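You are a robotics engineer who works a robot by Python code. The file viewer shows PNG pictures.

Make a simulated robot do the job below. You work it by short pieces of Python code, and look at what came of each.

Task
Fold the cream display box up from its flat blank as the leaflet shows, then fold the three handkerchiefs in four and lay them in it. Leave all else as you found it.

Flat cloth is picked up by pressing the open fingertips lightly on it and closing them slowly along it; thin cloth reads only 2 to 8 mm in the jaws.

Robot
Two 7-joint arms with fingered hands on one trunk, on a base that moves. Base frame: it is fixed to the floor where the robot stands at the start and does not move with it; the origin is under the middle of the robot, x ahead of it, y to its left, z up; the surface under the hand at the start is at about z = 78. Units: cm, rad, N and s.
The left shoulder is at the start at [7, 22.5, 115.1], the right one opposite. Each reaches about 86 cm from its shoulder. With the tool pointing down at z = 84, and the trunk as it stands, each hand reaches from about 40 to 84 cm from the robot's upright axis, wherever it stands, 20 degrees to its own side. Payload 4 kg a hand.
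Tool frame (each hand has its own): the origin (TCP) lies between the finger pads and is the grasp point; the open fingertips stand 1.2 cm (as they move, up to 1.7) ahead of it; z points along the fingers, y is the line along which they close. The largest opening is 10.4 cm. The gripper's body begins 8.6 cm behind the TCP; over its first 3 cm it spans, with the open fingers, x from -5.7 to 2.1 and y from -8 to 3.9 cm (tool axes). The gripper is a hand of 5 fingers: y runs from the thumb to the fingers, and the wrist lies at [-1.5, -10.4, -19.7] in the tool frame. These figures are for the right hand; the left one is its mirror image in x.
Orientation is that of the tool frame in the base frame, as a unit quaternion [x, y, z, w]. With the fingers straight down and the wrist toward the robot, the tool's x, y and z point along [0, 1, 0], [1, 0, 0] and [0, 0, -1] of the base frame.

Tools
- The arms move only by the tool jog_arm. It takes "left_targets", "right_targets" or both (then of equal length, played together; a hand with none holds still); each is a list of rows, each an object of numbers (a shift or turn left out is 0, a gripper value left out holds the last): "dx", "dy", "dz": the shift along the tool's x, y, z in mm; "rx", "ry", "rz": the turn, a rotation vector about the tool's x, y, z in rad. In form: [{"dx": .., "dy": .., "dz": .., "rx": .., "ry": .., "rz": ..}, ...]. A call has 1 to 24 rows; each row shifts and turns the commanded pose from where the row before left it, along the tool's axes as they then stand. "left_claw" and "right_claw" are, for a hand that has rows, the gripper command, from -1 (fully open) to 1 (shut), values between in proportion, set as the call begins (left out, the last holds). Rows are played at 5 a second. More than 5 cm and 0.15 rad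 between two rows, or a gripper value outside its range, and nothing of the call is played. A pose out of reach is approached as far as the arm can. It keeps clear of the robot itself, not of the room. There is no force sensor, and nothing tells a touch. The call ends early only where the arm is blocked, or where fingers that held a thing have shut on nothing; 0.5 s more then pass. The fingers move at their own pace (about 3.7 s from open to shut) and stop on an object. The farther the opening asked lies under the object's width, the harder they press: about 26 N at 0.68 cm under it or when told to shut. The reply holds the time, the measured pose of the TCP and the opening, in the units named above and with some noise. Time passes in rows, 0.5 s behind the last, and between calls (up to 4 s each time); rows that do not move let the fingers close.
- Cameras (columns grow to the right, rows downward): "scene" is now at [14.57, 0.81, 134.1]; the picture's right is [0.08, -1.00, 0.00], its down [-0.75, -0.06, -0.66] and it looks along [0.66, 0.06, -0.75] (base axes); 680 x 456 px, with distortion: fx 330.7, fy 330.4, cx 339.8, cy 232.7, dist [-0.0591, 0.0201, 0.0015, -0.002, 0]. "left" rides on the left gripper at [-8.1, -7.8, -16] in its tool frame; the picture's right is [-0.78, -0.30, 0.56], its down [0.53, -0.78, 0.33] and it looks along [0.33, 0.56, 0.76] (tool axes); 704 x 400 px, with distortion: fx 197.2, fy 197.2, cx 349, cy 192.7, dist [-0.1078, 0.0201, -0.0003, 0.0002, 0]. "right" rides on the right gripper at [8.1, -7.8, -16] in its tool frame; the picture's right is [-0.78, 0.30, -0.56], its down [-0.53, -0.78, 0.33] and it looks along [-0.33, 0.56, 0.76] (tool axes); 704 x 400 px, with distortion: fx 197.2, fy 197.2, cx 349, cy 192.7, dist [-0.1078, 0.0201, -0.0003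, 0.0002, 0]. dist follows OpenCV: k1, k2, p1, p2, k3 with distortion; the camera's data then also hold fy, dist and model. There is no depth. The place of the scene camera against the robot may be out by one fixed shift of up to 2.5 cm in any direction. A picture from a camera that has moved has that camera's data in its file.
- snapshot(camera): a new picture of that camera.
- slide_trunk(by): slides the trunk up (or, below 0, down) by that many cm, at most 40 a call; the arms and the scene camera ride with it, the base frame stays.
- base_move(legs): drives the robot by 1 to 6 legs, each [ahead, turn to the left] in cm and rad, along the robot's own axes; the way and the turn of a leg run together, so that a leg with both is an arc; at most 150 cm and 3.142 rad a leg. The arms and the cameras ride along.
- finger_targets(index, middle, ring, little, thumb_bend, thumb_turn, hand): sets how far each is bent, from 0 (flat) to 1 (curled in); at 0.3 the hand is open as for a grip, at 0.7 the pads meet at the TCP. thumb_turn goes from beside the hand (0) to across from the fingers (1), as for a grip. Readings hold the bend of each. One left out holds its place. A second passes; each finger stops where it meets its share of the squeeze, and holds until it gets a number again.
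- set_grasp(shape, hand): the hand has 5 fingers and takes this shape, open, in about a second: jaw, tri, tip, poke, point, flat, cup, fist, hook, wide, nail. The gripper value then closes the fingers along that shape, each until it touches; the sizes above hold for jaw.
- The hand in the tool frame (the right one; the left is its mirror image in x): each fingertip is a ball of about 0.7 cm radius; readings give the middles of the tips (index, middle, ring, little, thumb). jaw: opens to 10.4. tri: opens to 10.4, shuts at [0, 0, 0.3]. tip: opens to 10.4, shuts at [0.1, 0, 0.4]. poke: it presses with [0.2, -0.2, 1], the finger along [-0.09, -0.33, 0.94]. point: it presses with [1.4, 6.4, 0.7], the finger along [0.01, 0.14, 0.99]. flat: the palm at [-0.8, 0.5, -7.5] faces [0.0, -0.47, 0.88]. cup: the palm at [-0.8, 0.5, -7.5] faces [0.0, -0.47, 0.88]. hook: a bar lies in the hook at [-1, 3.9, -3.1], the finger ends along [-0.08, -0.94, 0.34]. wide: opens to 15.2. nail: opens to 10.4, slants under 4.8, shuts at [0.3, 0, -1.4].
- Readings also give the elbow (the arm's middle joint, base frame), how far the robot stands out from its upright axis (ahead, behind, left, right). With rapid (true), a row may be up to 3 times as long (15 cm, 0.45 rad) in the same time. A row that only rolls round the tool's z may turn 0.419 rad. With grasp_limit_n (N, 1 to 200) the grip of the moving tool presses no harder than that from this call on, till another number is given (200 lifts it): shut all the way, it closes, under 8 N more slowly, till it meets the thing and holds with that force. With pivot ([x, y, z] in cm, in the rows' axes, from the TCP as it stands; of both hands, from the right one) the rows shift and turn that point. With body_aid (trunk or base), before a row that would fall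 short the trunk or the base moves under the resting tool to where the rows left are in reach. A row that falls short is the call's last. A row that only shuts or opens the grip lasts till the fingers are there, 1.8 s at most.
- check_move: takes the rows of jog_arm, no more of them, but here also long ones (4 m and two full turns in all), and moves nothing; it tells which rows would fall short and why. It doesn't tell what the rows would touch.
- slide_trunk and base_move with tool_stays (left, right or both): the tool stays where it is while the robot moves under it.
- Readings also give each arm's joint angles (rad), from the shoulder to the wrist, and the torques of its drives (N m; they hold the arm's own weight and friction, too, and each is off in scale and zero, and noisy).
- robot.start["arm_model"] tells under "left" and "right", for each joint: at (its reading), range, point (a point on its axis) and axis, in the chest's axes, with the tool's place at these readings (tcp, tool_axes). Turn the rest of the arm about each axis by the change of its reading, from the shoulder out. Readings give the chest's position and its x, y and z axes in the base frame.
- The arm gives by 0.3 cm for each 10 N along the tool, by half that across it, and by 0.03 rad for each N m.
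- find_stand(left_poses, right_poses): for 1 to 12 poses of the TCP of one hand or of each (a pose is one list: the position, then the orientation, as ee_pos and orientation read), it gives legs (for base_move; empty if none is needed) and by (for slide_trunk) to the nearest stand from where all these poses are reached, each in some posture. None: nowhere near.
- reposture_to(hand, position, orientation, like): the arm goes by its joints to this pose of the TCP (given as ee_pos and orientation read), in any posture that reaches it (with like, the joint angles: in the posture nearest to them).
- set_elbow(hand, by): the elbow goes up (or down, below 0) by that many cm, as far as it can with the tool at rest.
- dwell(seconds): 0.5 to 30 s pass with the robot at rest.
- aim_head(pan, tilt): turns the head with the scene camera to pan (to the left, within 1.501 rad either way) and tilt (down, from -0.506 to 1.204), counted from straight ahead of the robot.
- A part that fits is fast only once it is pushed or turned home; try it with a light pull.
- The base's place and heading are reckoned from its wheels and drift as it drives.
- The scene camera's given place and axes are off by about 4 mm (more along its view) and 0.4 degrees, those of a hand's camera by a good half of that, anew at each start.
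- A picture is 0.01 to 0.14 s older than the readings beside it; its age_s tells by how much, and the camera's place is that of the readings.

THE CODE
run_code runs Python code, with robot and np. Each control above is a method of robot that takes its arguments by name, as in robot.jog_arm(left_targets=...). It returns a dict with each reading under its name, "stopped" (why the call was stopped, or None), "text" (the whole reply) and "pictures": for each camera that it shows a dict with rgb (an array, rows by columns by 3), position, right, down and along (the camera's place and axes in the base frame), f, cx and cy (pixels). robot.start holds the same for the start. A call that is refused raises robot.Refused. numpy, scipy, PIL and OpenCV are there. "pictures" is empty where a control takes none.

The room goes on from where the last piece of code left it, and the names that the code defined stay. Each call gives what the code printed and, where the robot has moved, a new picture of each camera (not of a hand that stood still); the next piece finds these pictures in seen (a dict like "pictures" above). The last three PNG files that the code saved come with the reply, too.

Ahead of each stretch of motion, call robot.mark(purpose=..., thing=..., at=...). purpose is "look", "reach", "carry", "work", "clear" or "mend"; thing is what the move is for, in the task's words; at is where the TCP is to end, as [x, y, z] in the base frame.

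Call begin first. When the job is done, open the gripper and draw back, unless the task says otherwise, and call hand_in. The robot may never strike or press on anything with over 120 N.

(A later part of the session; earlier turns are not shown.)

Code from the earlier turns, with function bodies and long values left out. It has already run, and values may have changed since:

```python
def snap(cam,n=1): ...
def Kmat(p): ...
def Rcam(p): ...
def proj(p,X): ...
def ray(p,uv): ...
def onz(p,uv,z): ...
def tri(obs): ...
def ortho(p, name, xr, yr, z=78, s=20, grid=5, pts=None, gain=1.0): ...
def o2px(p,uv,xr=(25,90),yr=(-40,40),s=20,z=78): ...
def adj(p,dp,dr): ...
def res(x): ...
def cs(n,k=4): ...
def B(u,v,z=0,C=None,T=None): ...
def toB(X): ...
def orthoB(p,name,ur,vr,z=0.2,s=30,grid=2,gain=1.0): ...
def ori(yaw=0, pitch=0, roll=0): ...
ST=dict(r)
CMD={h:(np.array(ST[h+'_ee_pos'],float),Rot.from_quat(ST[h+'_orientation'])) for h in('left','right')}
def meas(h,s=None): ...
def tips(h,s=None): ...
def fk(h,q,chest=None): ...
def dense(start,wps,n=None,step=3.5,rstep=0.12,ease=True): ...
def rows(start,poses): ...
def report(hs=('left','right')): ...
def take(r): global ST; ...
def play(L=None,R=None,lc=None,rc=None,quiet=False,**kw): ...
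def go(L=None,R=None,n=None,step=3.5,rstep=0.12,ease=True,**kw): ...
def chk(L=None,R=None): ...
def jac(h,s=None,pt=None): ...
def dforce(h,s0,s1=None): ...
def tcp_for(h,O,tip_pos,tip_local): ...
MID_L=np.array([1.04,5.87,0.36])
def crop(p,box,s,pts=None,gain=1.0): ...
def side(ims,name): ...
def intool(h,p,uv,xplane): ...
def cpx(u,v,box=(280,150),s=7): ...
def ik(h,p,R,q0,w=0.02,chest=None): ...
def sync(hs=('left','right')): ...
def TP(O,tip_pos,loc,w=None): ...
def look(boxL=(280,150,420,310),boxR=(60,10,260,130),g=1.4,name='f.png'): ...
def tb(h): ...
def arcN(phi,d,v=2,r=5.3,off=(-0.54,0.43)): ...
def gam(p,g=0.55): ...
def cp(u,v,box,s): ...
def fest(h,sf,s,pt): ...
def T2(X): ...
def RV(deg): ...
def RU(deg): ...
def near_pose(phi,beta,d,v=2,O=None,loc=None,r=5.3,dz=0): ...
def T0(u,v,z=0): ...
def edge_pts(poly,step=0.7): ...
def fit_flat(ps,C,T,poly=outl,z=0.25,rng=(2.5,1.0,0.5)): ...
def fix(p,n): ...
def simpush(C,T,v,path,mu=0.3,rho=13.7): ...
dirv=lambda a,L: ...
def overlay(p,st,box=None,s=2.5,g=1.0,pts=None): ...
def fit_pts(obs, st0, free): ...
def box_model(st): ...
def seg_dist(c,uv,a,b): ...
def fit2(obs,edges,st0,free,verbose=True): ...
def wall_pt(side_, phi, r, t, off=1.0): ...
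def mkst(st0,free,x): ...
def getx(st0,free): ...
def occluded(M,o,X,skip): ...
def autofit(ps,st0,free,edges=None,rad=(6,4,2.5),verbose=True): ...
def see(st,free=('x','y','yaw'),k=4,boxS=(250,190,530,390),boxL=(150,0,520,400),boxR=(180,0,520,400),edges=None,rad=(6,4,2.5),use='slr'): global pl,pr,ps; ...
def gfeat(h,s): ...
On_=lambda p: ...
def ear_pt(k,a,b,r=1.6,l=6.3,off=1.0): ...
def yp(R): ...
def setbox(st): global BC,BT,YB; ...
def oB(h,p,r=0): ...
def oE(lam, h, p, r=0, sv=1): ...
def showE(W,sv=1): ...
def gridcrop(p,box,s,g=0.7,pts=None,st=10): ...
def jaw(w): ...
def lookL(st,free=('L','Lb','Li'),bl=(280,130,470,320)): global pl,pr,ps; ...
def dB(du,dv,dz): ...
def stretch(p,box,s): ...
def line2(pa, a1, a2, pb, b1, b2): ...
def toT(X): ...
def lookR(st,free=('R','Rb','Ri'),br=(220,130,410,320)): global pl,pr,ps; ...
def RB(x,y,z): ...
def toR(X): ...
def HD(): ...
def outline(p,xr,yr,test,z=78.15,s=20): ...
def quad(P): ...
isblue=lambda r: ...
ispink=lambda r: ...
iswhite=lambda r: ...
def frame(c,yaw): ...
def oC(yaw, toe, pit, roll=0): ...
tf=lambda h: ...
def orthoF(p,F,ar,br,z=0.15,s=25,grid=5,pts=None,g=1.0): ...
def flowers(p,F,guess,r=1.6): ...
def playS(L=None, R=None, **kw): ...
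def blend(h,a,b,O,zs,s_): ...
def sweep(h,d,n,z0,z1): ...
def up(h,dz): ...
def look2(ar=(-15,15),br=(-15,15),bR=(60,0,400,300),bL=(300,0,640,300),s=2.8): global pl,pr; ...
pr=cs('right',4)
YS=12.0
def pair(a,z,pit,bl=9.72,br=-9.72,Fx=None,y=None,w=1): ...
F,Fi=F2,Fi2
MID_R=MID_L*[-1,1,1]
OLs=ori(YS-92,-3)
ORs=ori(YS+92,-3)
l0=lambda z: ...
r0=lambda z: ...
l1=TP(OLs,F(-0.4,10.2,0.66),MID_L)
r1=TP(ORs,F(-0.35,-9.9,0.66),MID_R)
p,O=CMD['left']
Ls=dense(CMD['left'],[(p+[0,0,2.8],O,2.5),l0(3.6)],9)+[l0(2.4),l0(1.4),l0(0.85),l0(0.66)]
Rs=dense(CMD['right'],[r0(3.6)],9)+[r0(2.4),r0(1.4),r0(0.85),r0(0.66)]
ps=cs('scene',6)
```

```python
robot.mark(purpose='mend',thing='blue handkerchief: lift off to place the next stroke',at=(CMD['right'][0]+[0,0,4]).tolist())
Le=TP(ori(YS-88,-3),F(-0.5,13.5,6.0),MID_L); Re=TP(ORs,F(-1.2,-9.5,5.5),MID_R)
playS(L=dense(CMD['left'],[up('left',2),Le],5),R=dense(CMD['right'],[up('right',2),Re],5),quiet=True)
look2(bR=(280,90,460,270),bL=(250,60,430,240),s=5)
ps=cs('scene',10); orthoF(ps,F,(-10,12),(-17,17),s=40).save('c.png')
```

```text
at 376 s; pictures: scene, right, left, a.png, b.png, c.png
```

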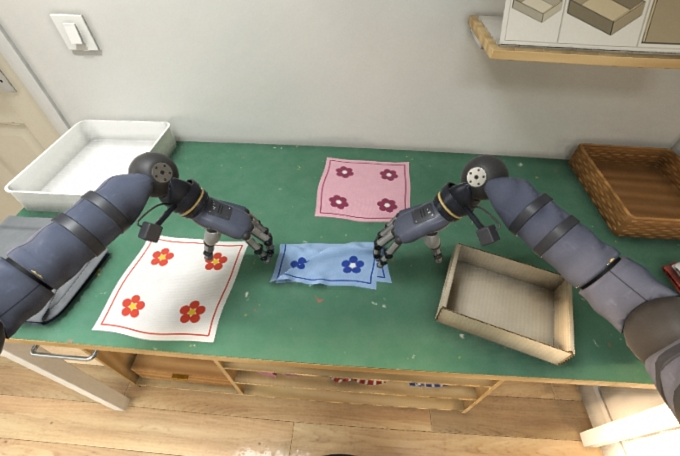

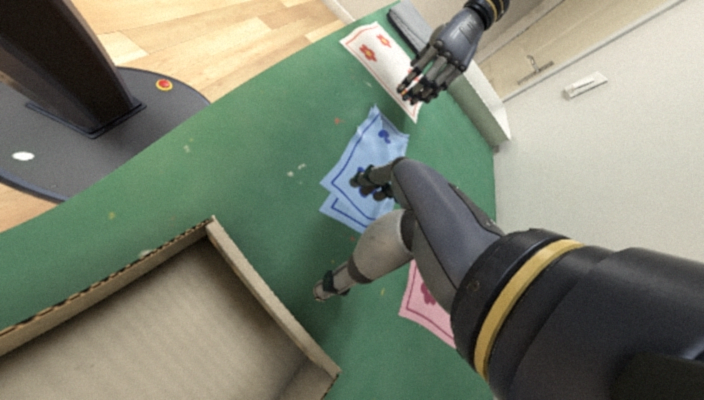

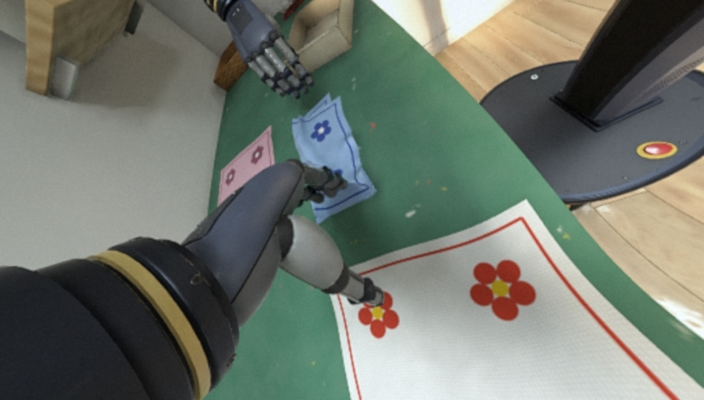

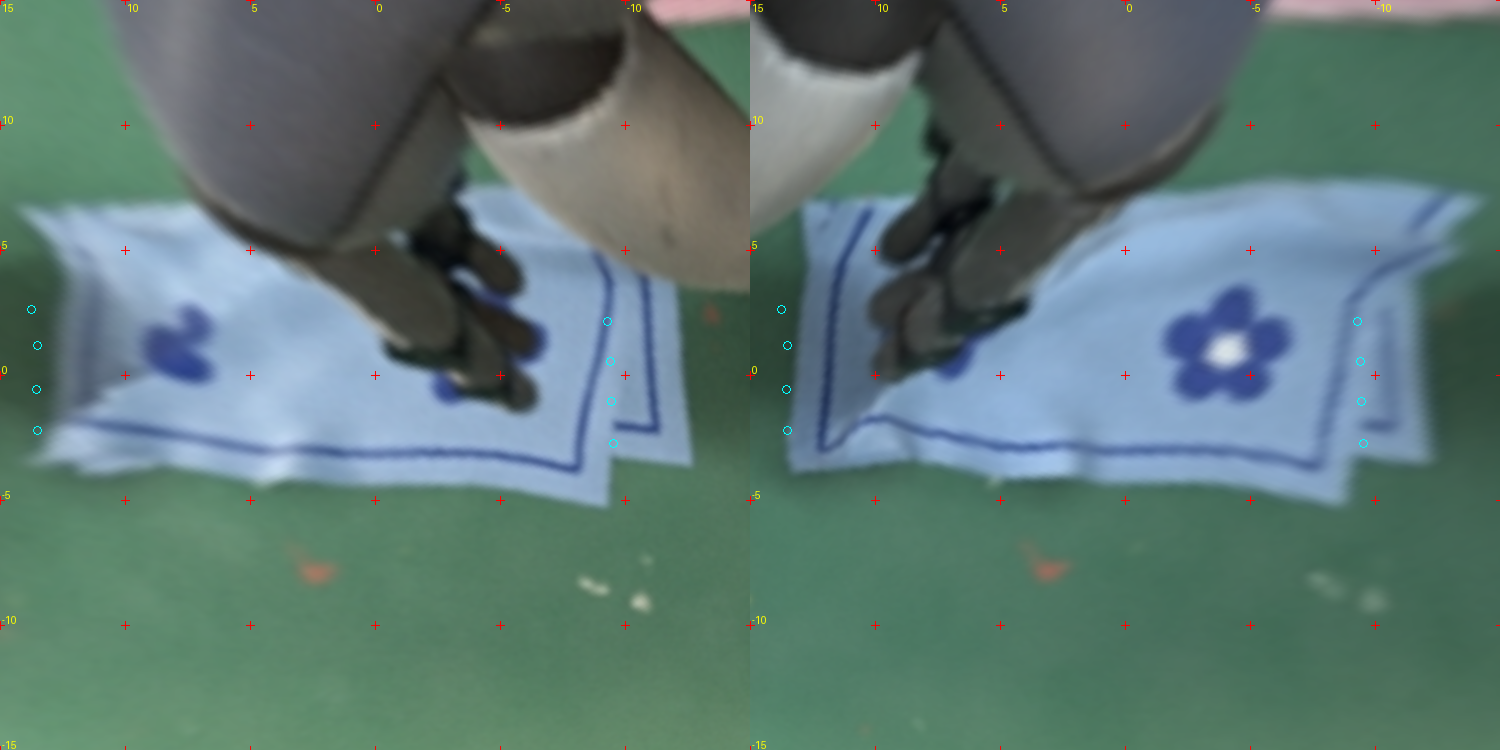

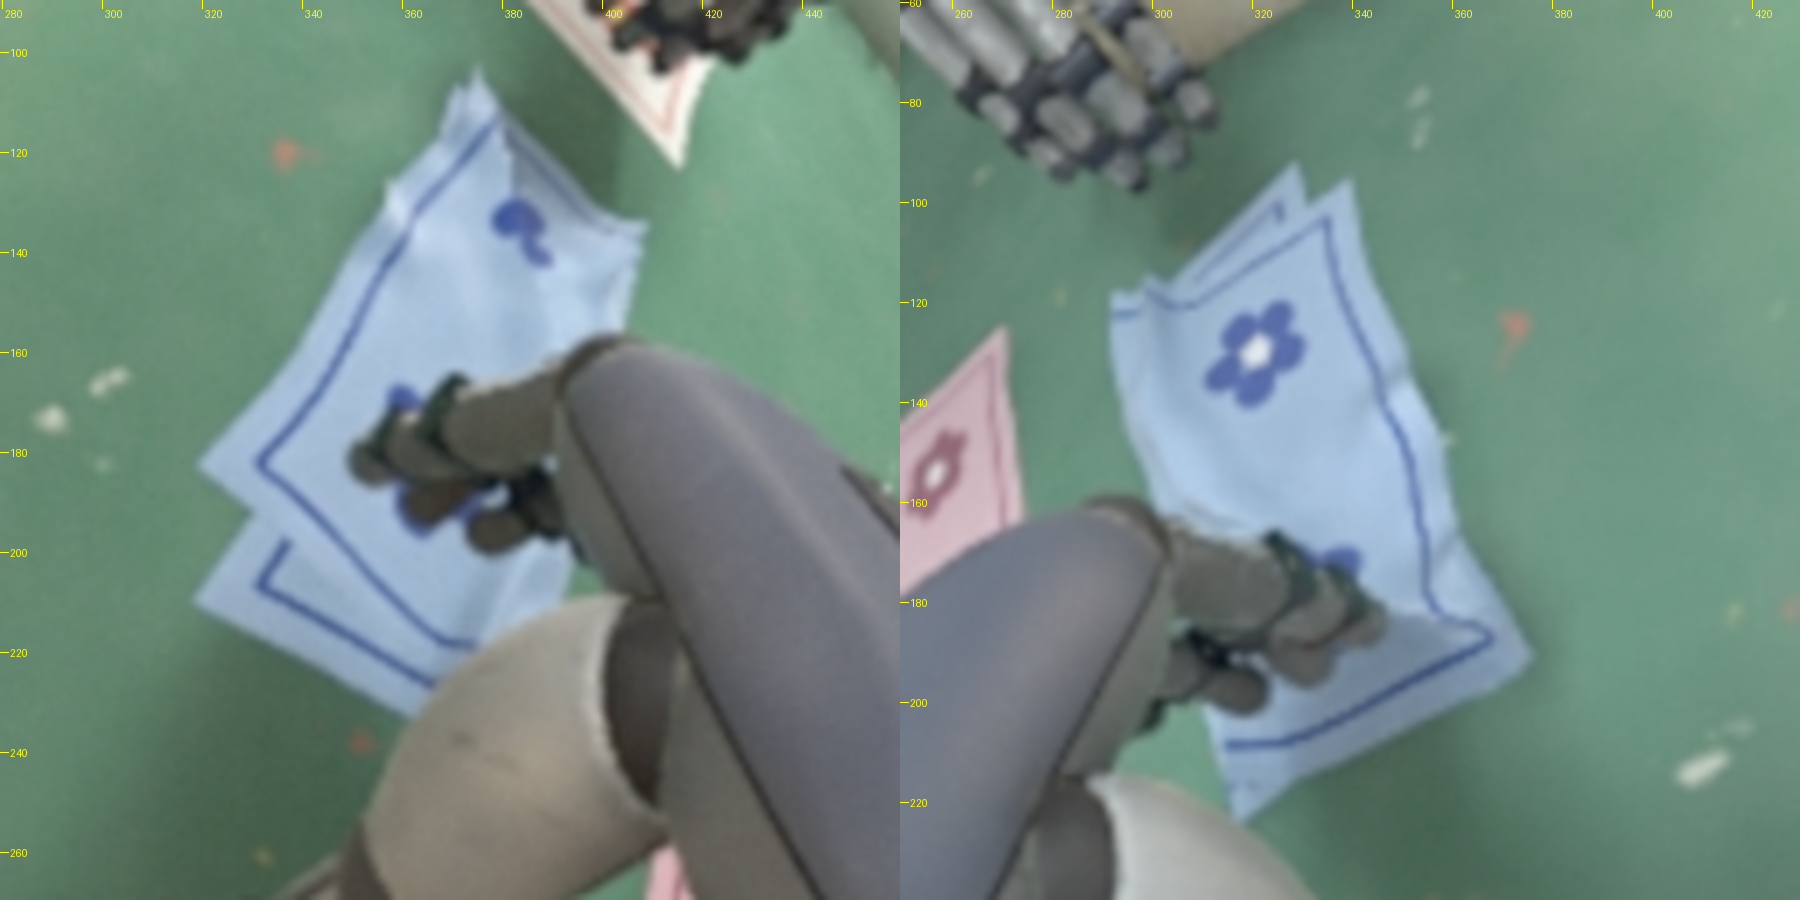

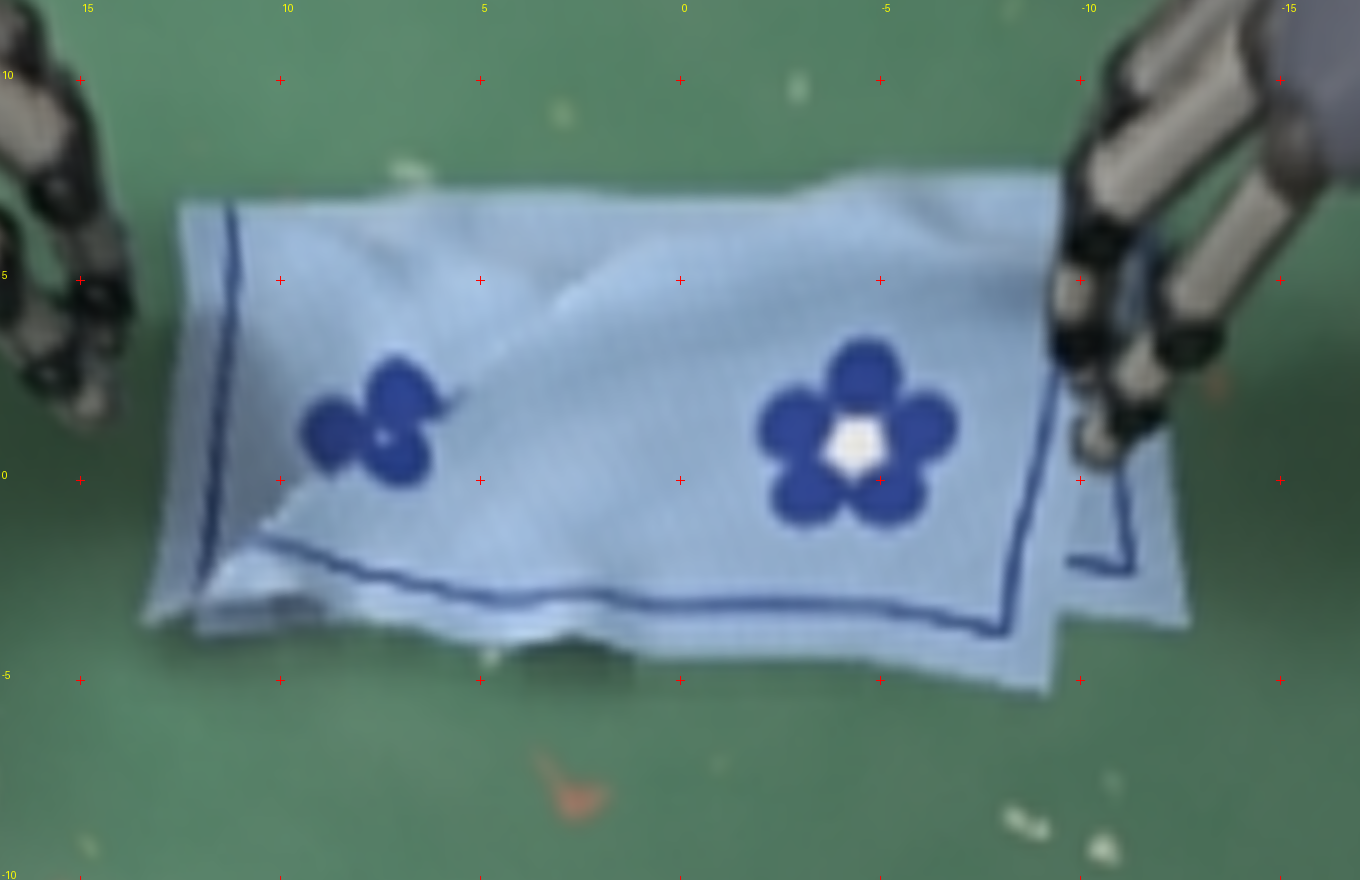

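```python
ORs=ori(YS+95,-3,-4)
r0=lambda z:TP(ORs,F(-1.2,-5.3,z),MID_R); r1=TP(ORs,F(0.2,-8.9,0.68),MID_R)
robot.mark(purpose='mend',thing='blue handkerchief: stroke the top layer back to the right',at=r1[0].tolist())
playS(R=dense(CMD['right'],[r0(2.6)],3,ease=False)+[r0(1.5),r0(0.9),r0(0.68),r0(0.68)]+dense(r0(0.68),[r1],7))
print(tf('right'))
look2(bR=(280,90,460,270),bL=(250,60,430,240),s=5)
ps=cs('scene',10); orthoF(ps,F,(-10,12),(-17,17),s=40).save('c.png')
```

```text
right pos [46.63 29.28 79.46] err [0.05 0.01 0.19] rot err [ 0.001  0.001 -0.003] w 9.69 jaw bend [0.31, 0.3, 0.3, 0.3, 0.33, 0.97]
   q [0.782, 0.524, -0.897, 1.328, 1.4, -1.265, -1.194] tq [18.56, 4.52, 5.28, 3.38, 0.35, 0.24, -0.18] elbow [26.2, -0.3, 100.7]
[[ -1.32  -9.05   0.87]
 [  0.34  -8.88   0.86]
 [  1.93  -8.74   1.33]
 [  3.36  -8.57   3.43]
 [  0.24 -20.83   1.65]]
at 381 s; pictures: scene, right, a.png, b.png, c.png
```

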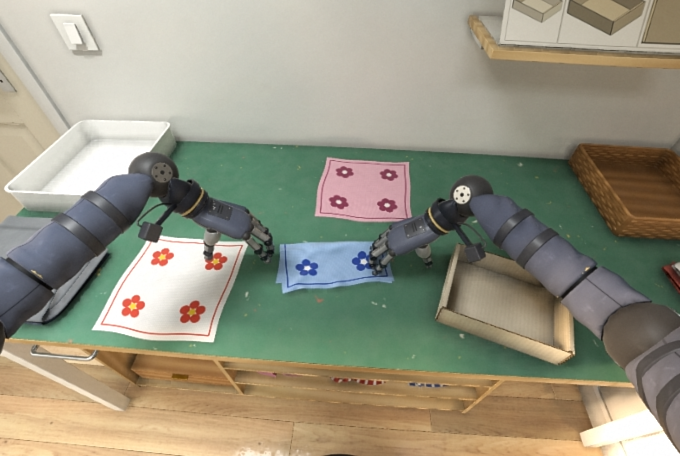

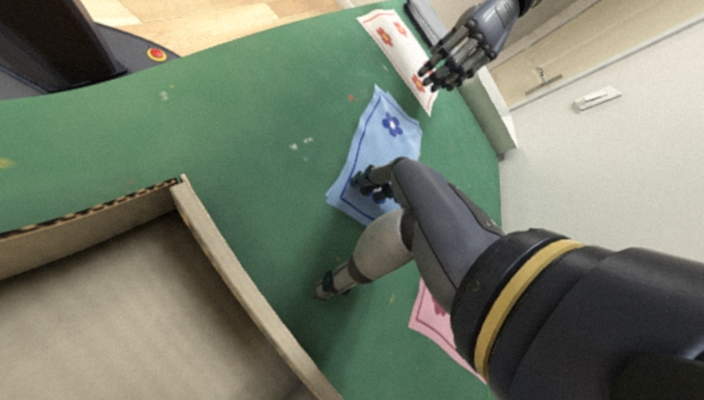

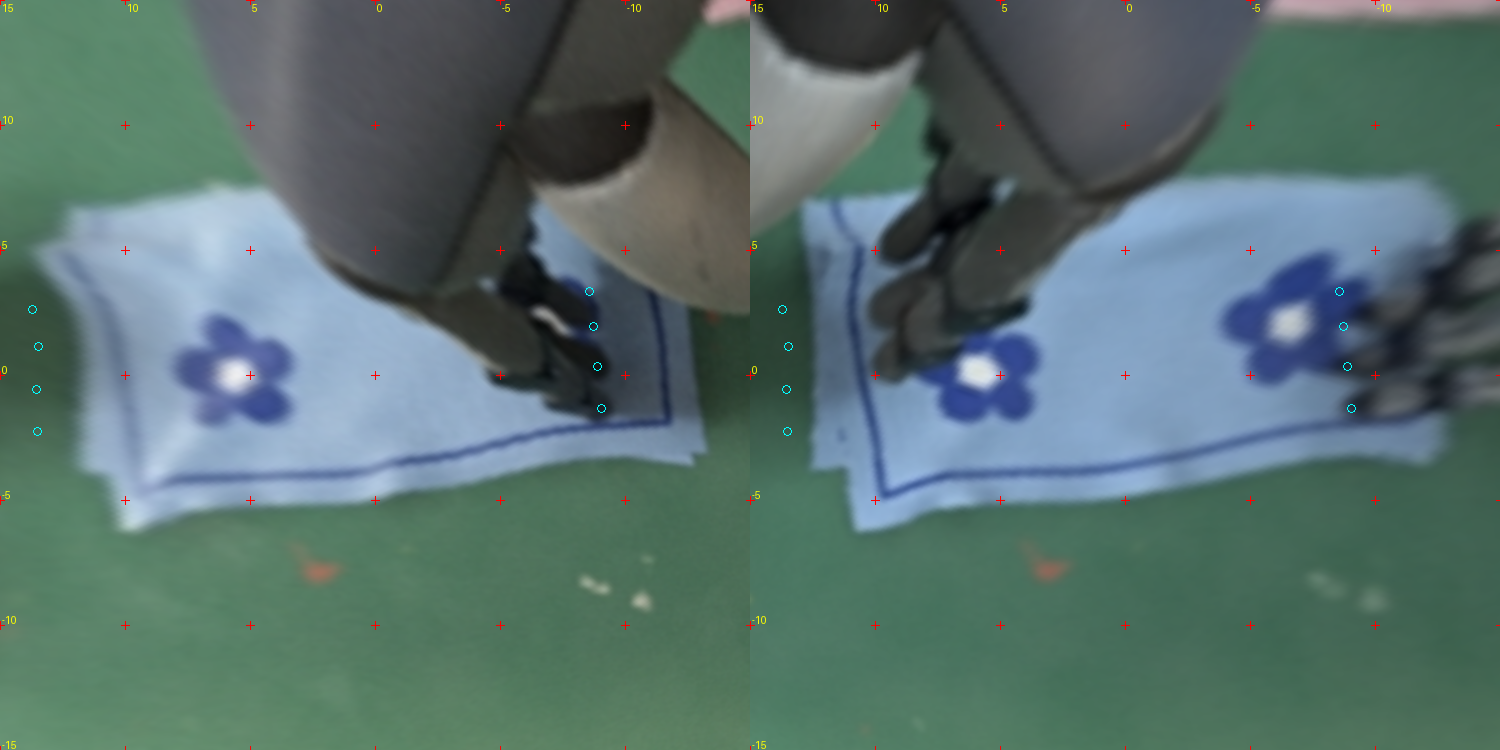

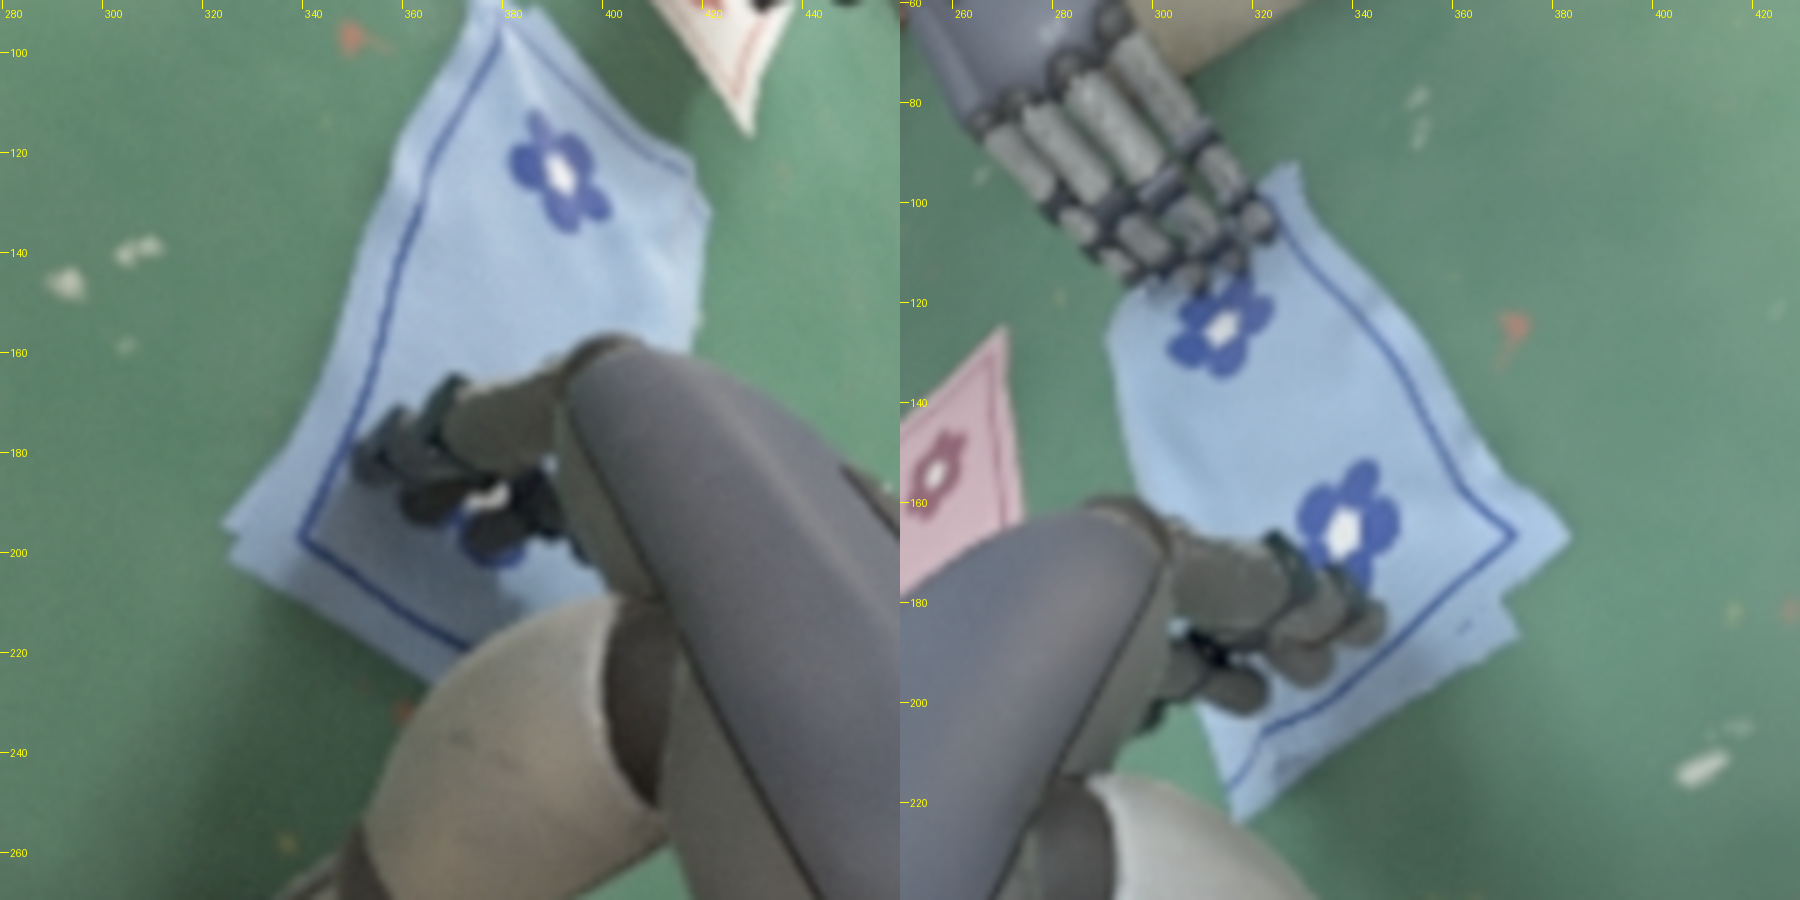

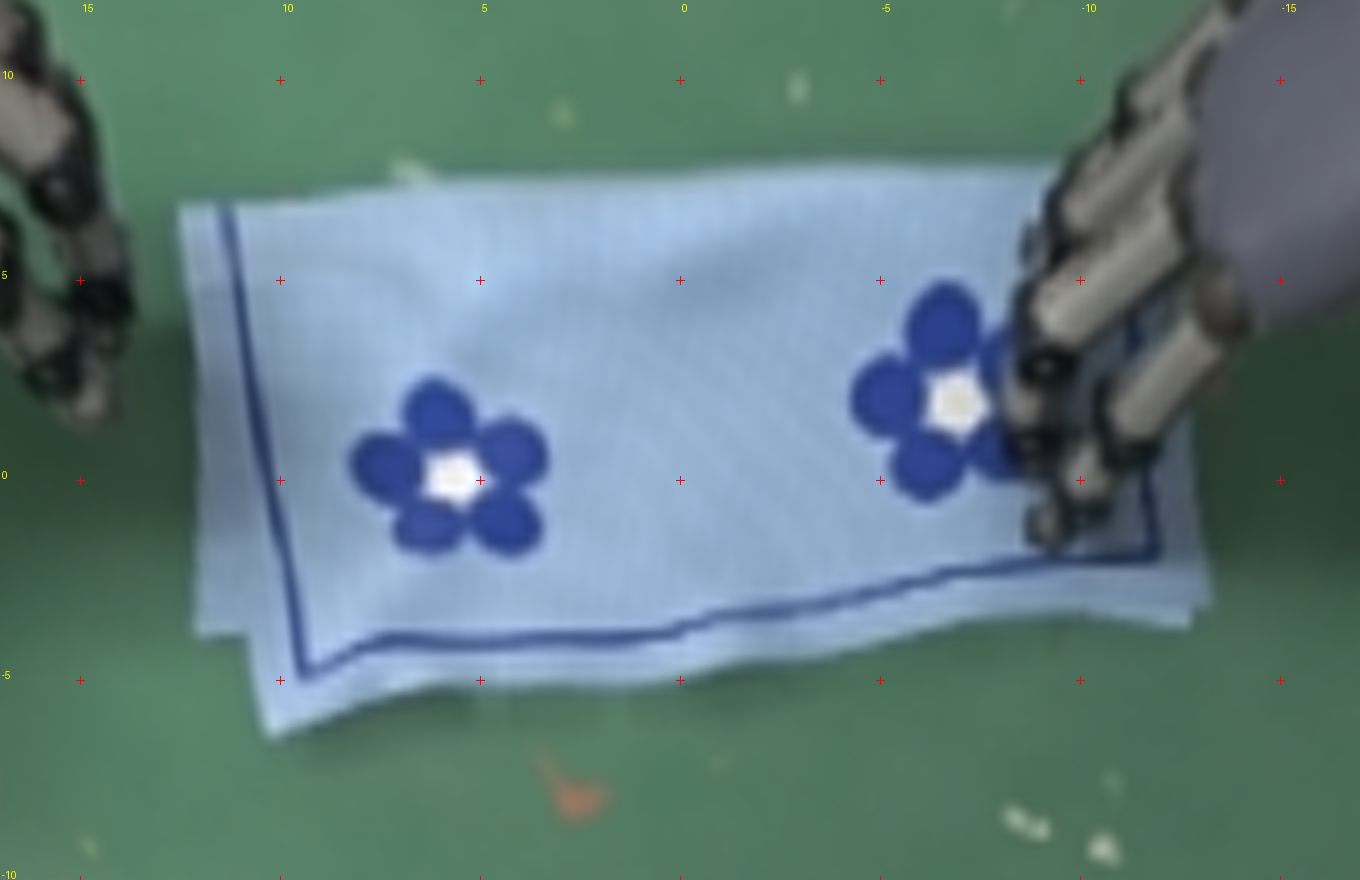

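```python
OLs=ori(YS-108,-3,4)
l0=lambda z:TP(OLs,F(-1.6,6.6,z),MID_L); l1=TP(OLs,F(0.5,8.1,0.68),MID_L)
print(ik('left',l1[0],l1[1],np.array(ST['left_joint angles'])))
robot.mark(purpose='mend',thing='blue handkerchief: stroke the left corner back',at=l1[0].tolist())
playS(L=dense(CMD['left'],[l0(2.6)],4,ease=False)+[l0(1.5),l0(0.9),l0(0.68),l0(0.68)]+dense(l0(0.68),[l1],5),quiet=True)
ORq=ori(YS+91,0.9)
robot.mark(purpose='reach',thing='blue handkerchief: middle of its right short edge',at=F(1.3,-10.95,1.05).tolist())
Ls=dense(CMD['left'],[up('left',3),(F(-1,25,11),ori(YS-55,0))],11)
Rs=dense(CMD['right'],[up('right',2.4)+(1.5,),(F(1.3,-10.95,3.4),ORq)],10)
playS(L=Ls,R=Rs,rc=1-3.8/5.2)
print(tf('right'))
look2(bR=(260,90,460,300),bL=(250,20,450,230),s=4.6)
ps=cs('scene',10); orthoF(ps,F,(-10,12),(-17,17),s=40).save('c.png')
```

```text
(array([ 0.88,  0.5 , -0.94,  1.12,  1.52, -1.39, -1.53]), 0.0, array([ 12.9,  72.9, 102.5]), array([43.3, 67.1, 99.6]))
left pos [37.62 68.13 89.07] err [-0.04  0.05  0.07] rot err [-0.001  0.002  0.001] w 9.56 jaw bend [0.31, 0.3, 0.3, 0.31, 0.35, 0.97]
   q [0.684, 0.965, -0.705, 1.677, 1.44, -1.119, -0.539] tq [12.06, 7.8, 7.78, 3.39, 0.58, 0.74, 0.09] elbow [0.7, 82.8, 106.1]
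right pos [47.43 33.42 81.55] err [0.04 0.03 0.15] rot err [ 0.005 -0.005 -0.001] w 3.7 jaw bend [0.55, 0.55, 0.55, 0.56, 0.56, 1.0]
   q [0.846, 0.435, -0.897, 1.236, 1.445, -1.274, -1.11] tq [19.54, 2.95, 5.23, 4.25, 0.57, 0.49, -0.15] elbow [27.8, 2.7, 101.2]
[[  0.68  -8.34   3.16]
 [  2.33  -8.31   3.25]
 [  4.14  -8.24   3.62]
 [  5.43  -8.11   4.79]
 [  1.36 -13.66   3.15]]
at 388 s; pictures: scene, right, left, a.png, b.png, c.png
```

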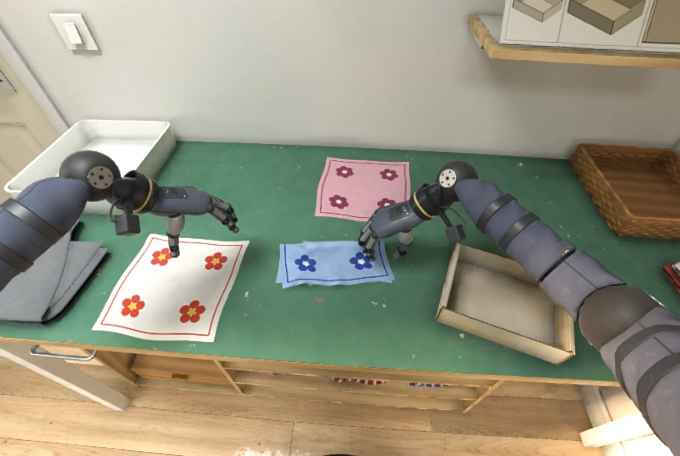

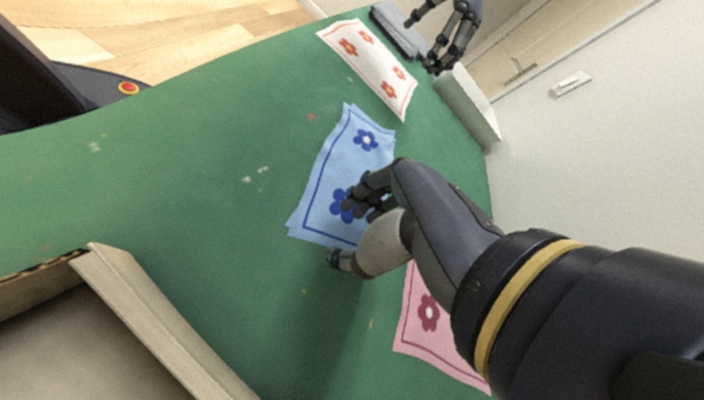

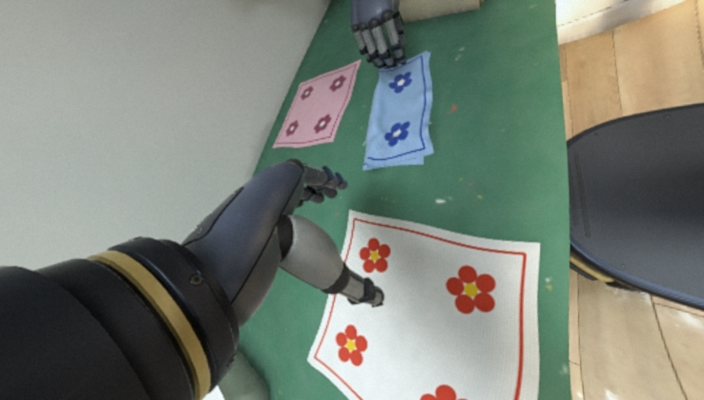

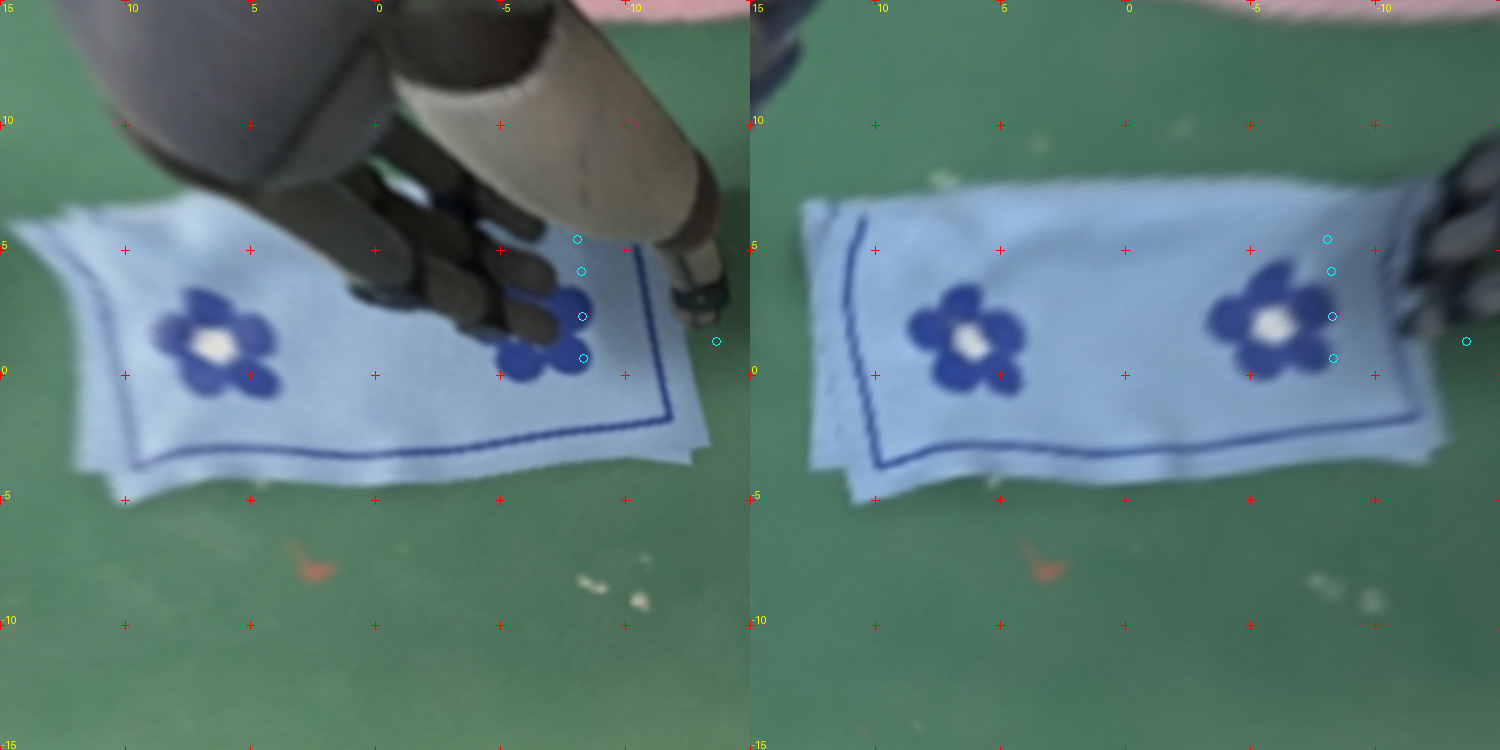

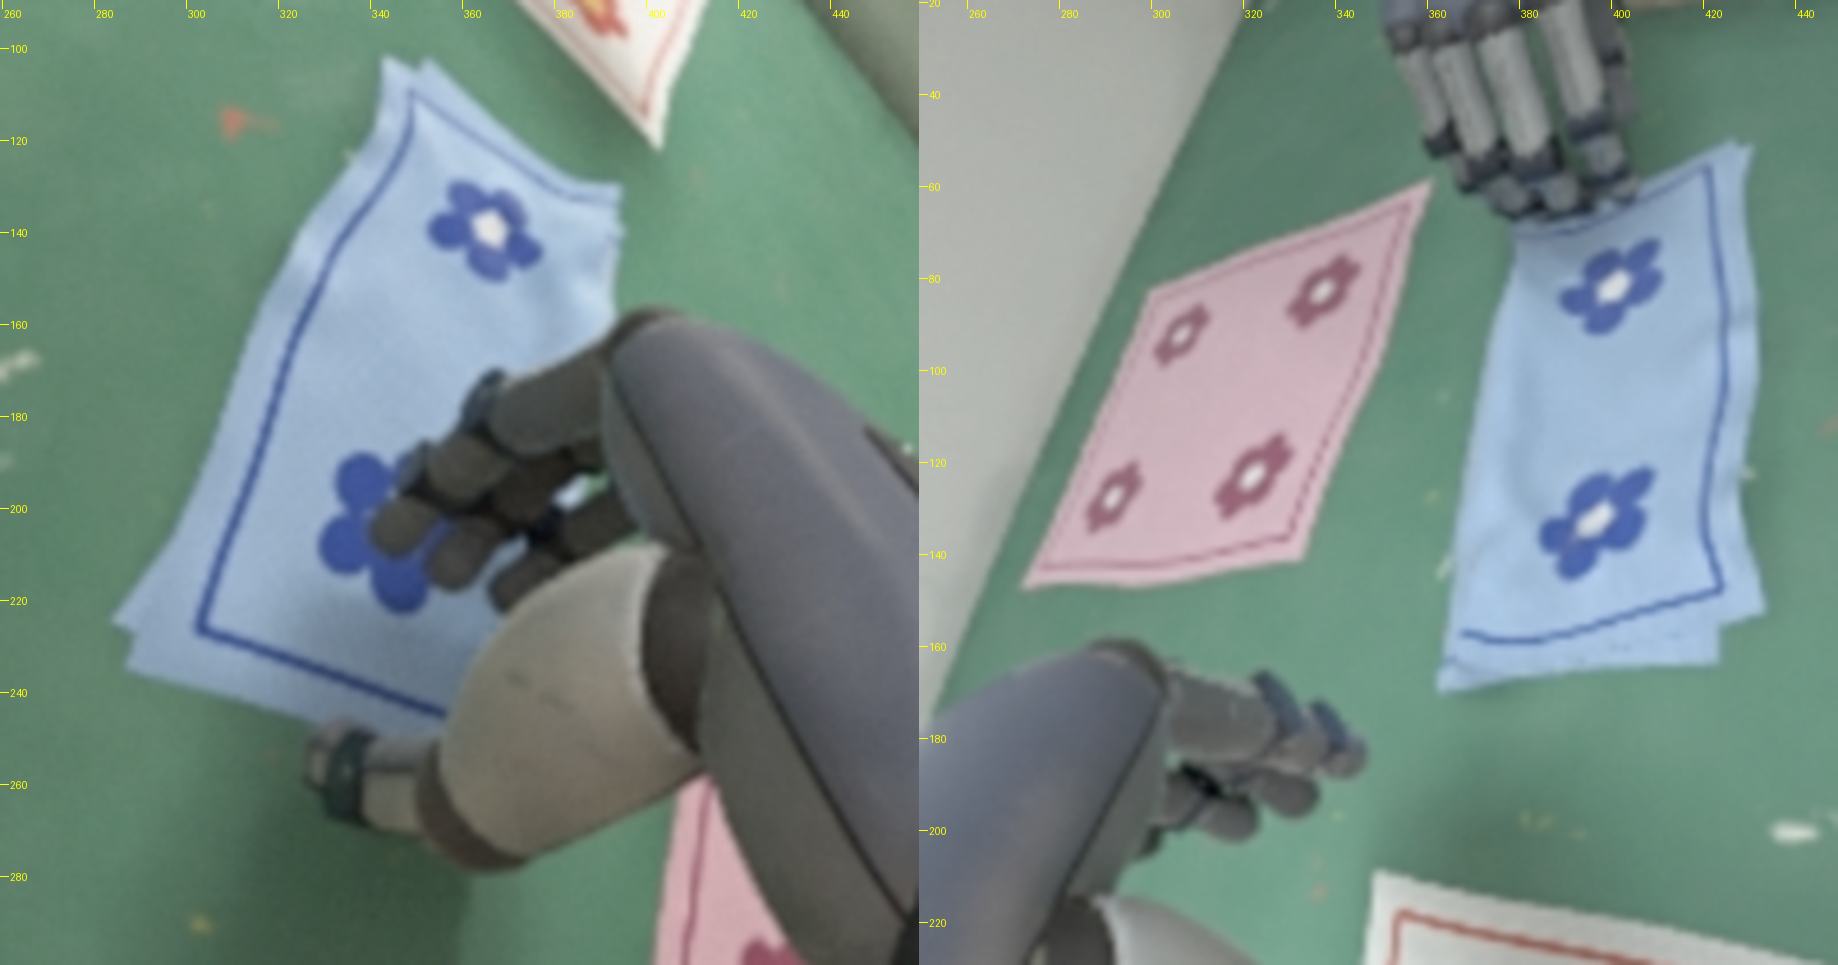

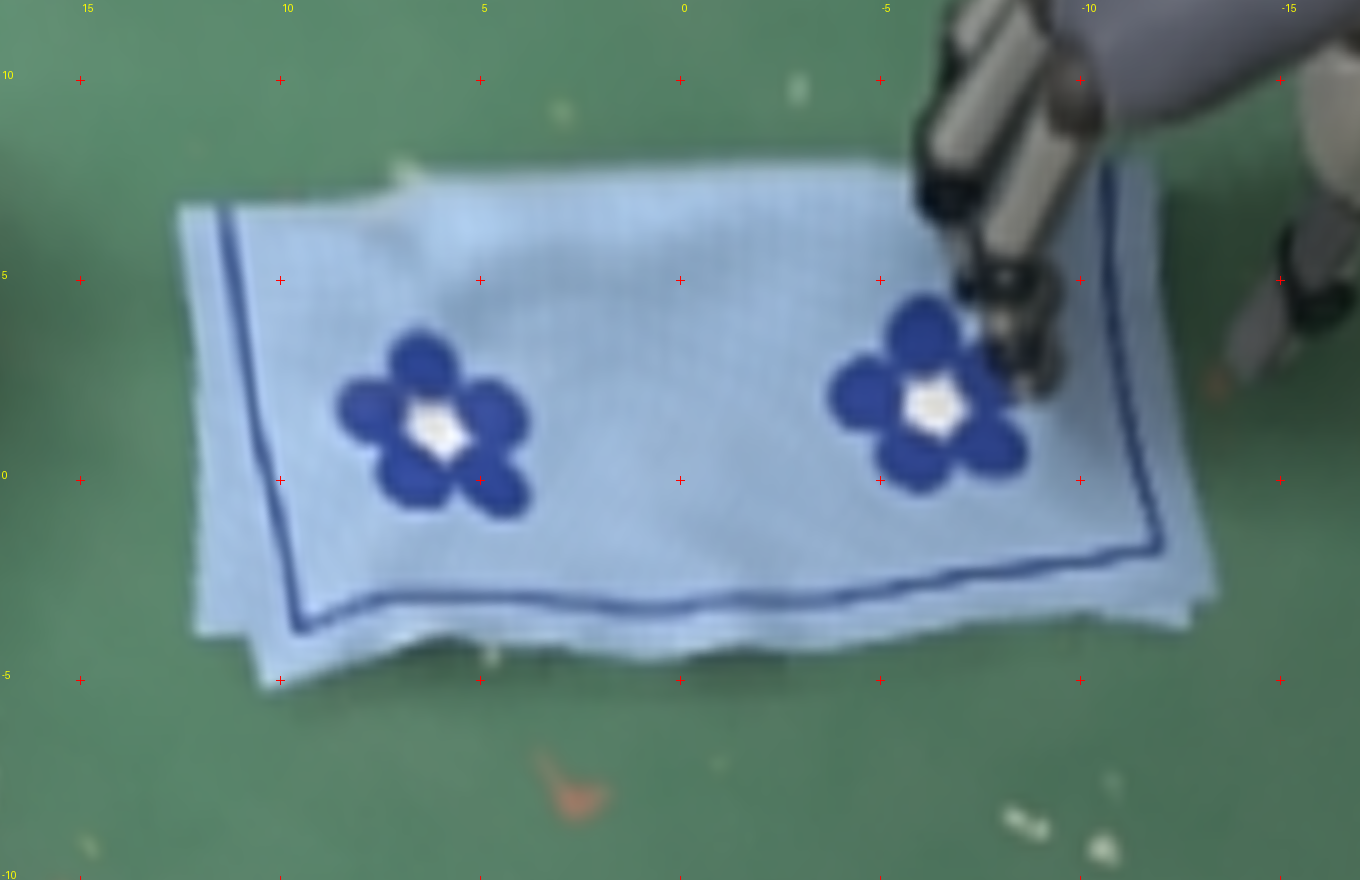

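```python
playS(R=[(F(1.3,b,z),ORq) for b,z in[(-10.7,2.4),(-10.6,1.6),(-10.6,1.05),(-10.6,1.02)]])
print(tf('right'))
Rs=sweep('right',1.7,8,1.02,1.02)
robot.mark(purpose='work',thing='blue handkerchief: pinch both layers of the short edge',at=Rs[-1][0].tolist())
playS(R=Rs+[Rs[-1]]*2,rc=1)
print(tf('right'))
look2(bR=(260,120,440,300),bL=(340,20,460,140),s=5.5)
ps=cs('scene',10); side([gridcrop(ps,(345,225,415,295),12,0.8),gridcrop(pr,(270,180,390,300),7,0.8)],'b.png')
```

```text
right pos [47.4  33.76 79.27] err [0.09 0.03 0.25] rot err [ 0.005 -0.005 -0.003] w 3.7 jaw bend [0.55, 0.55, 0.55, 0.56, 0.56, 1.0]
   q [0.826, 0.408, -0.904, 1.18, 1.435, -1.243, -1.155] tq [19.27, 1.64, 3.99, 3.4, 0.42, 0.46, -0.17] elbow [27.5, 3.5, 100.5]
[[  0.72  -8.     0.88]
 [  2.37  -7.97   0.97]
 [  4.19  -7.91   1.34]
 [  5.48  -7.77   2.51]
 [  1.39 -13.33   0.87]]
right pos [47.02 35.38 79.24] err [ 0.09 -0.01  0.22] rot err [ 0.003 -0.007 -0.001] w 0.0 jaw bend [0.71, 0.71, 0.72, 0.72, 0.69, 1.0]
   q [0.831, 0.377, -0.915, 1.176, 1.415, -1.232, -1.129] tq [18.51, 2.17, 4.56, 3.96, 0.56, 0.41, -0.21] elbow [27.6, 4.5, 100.4]
[[ 0.75 -8.96  0.91]
 [ 2.4  -8.61  0.83]
 [ 4.15 -8.96  1.26]
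 [ 5.52 -8.71  2.57]
 [ 1.44 -9.4   1.19]]
at 395 s; pictures: scene, right, a.png, b.png
```

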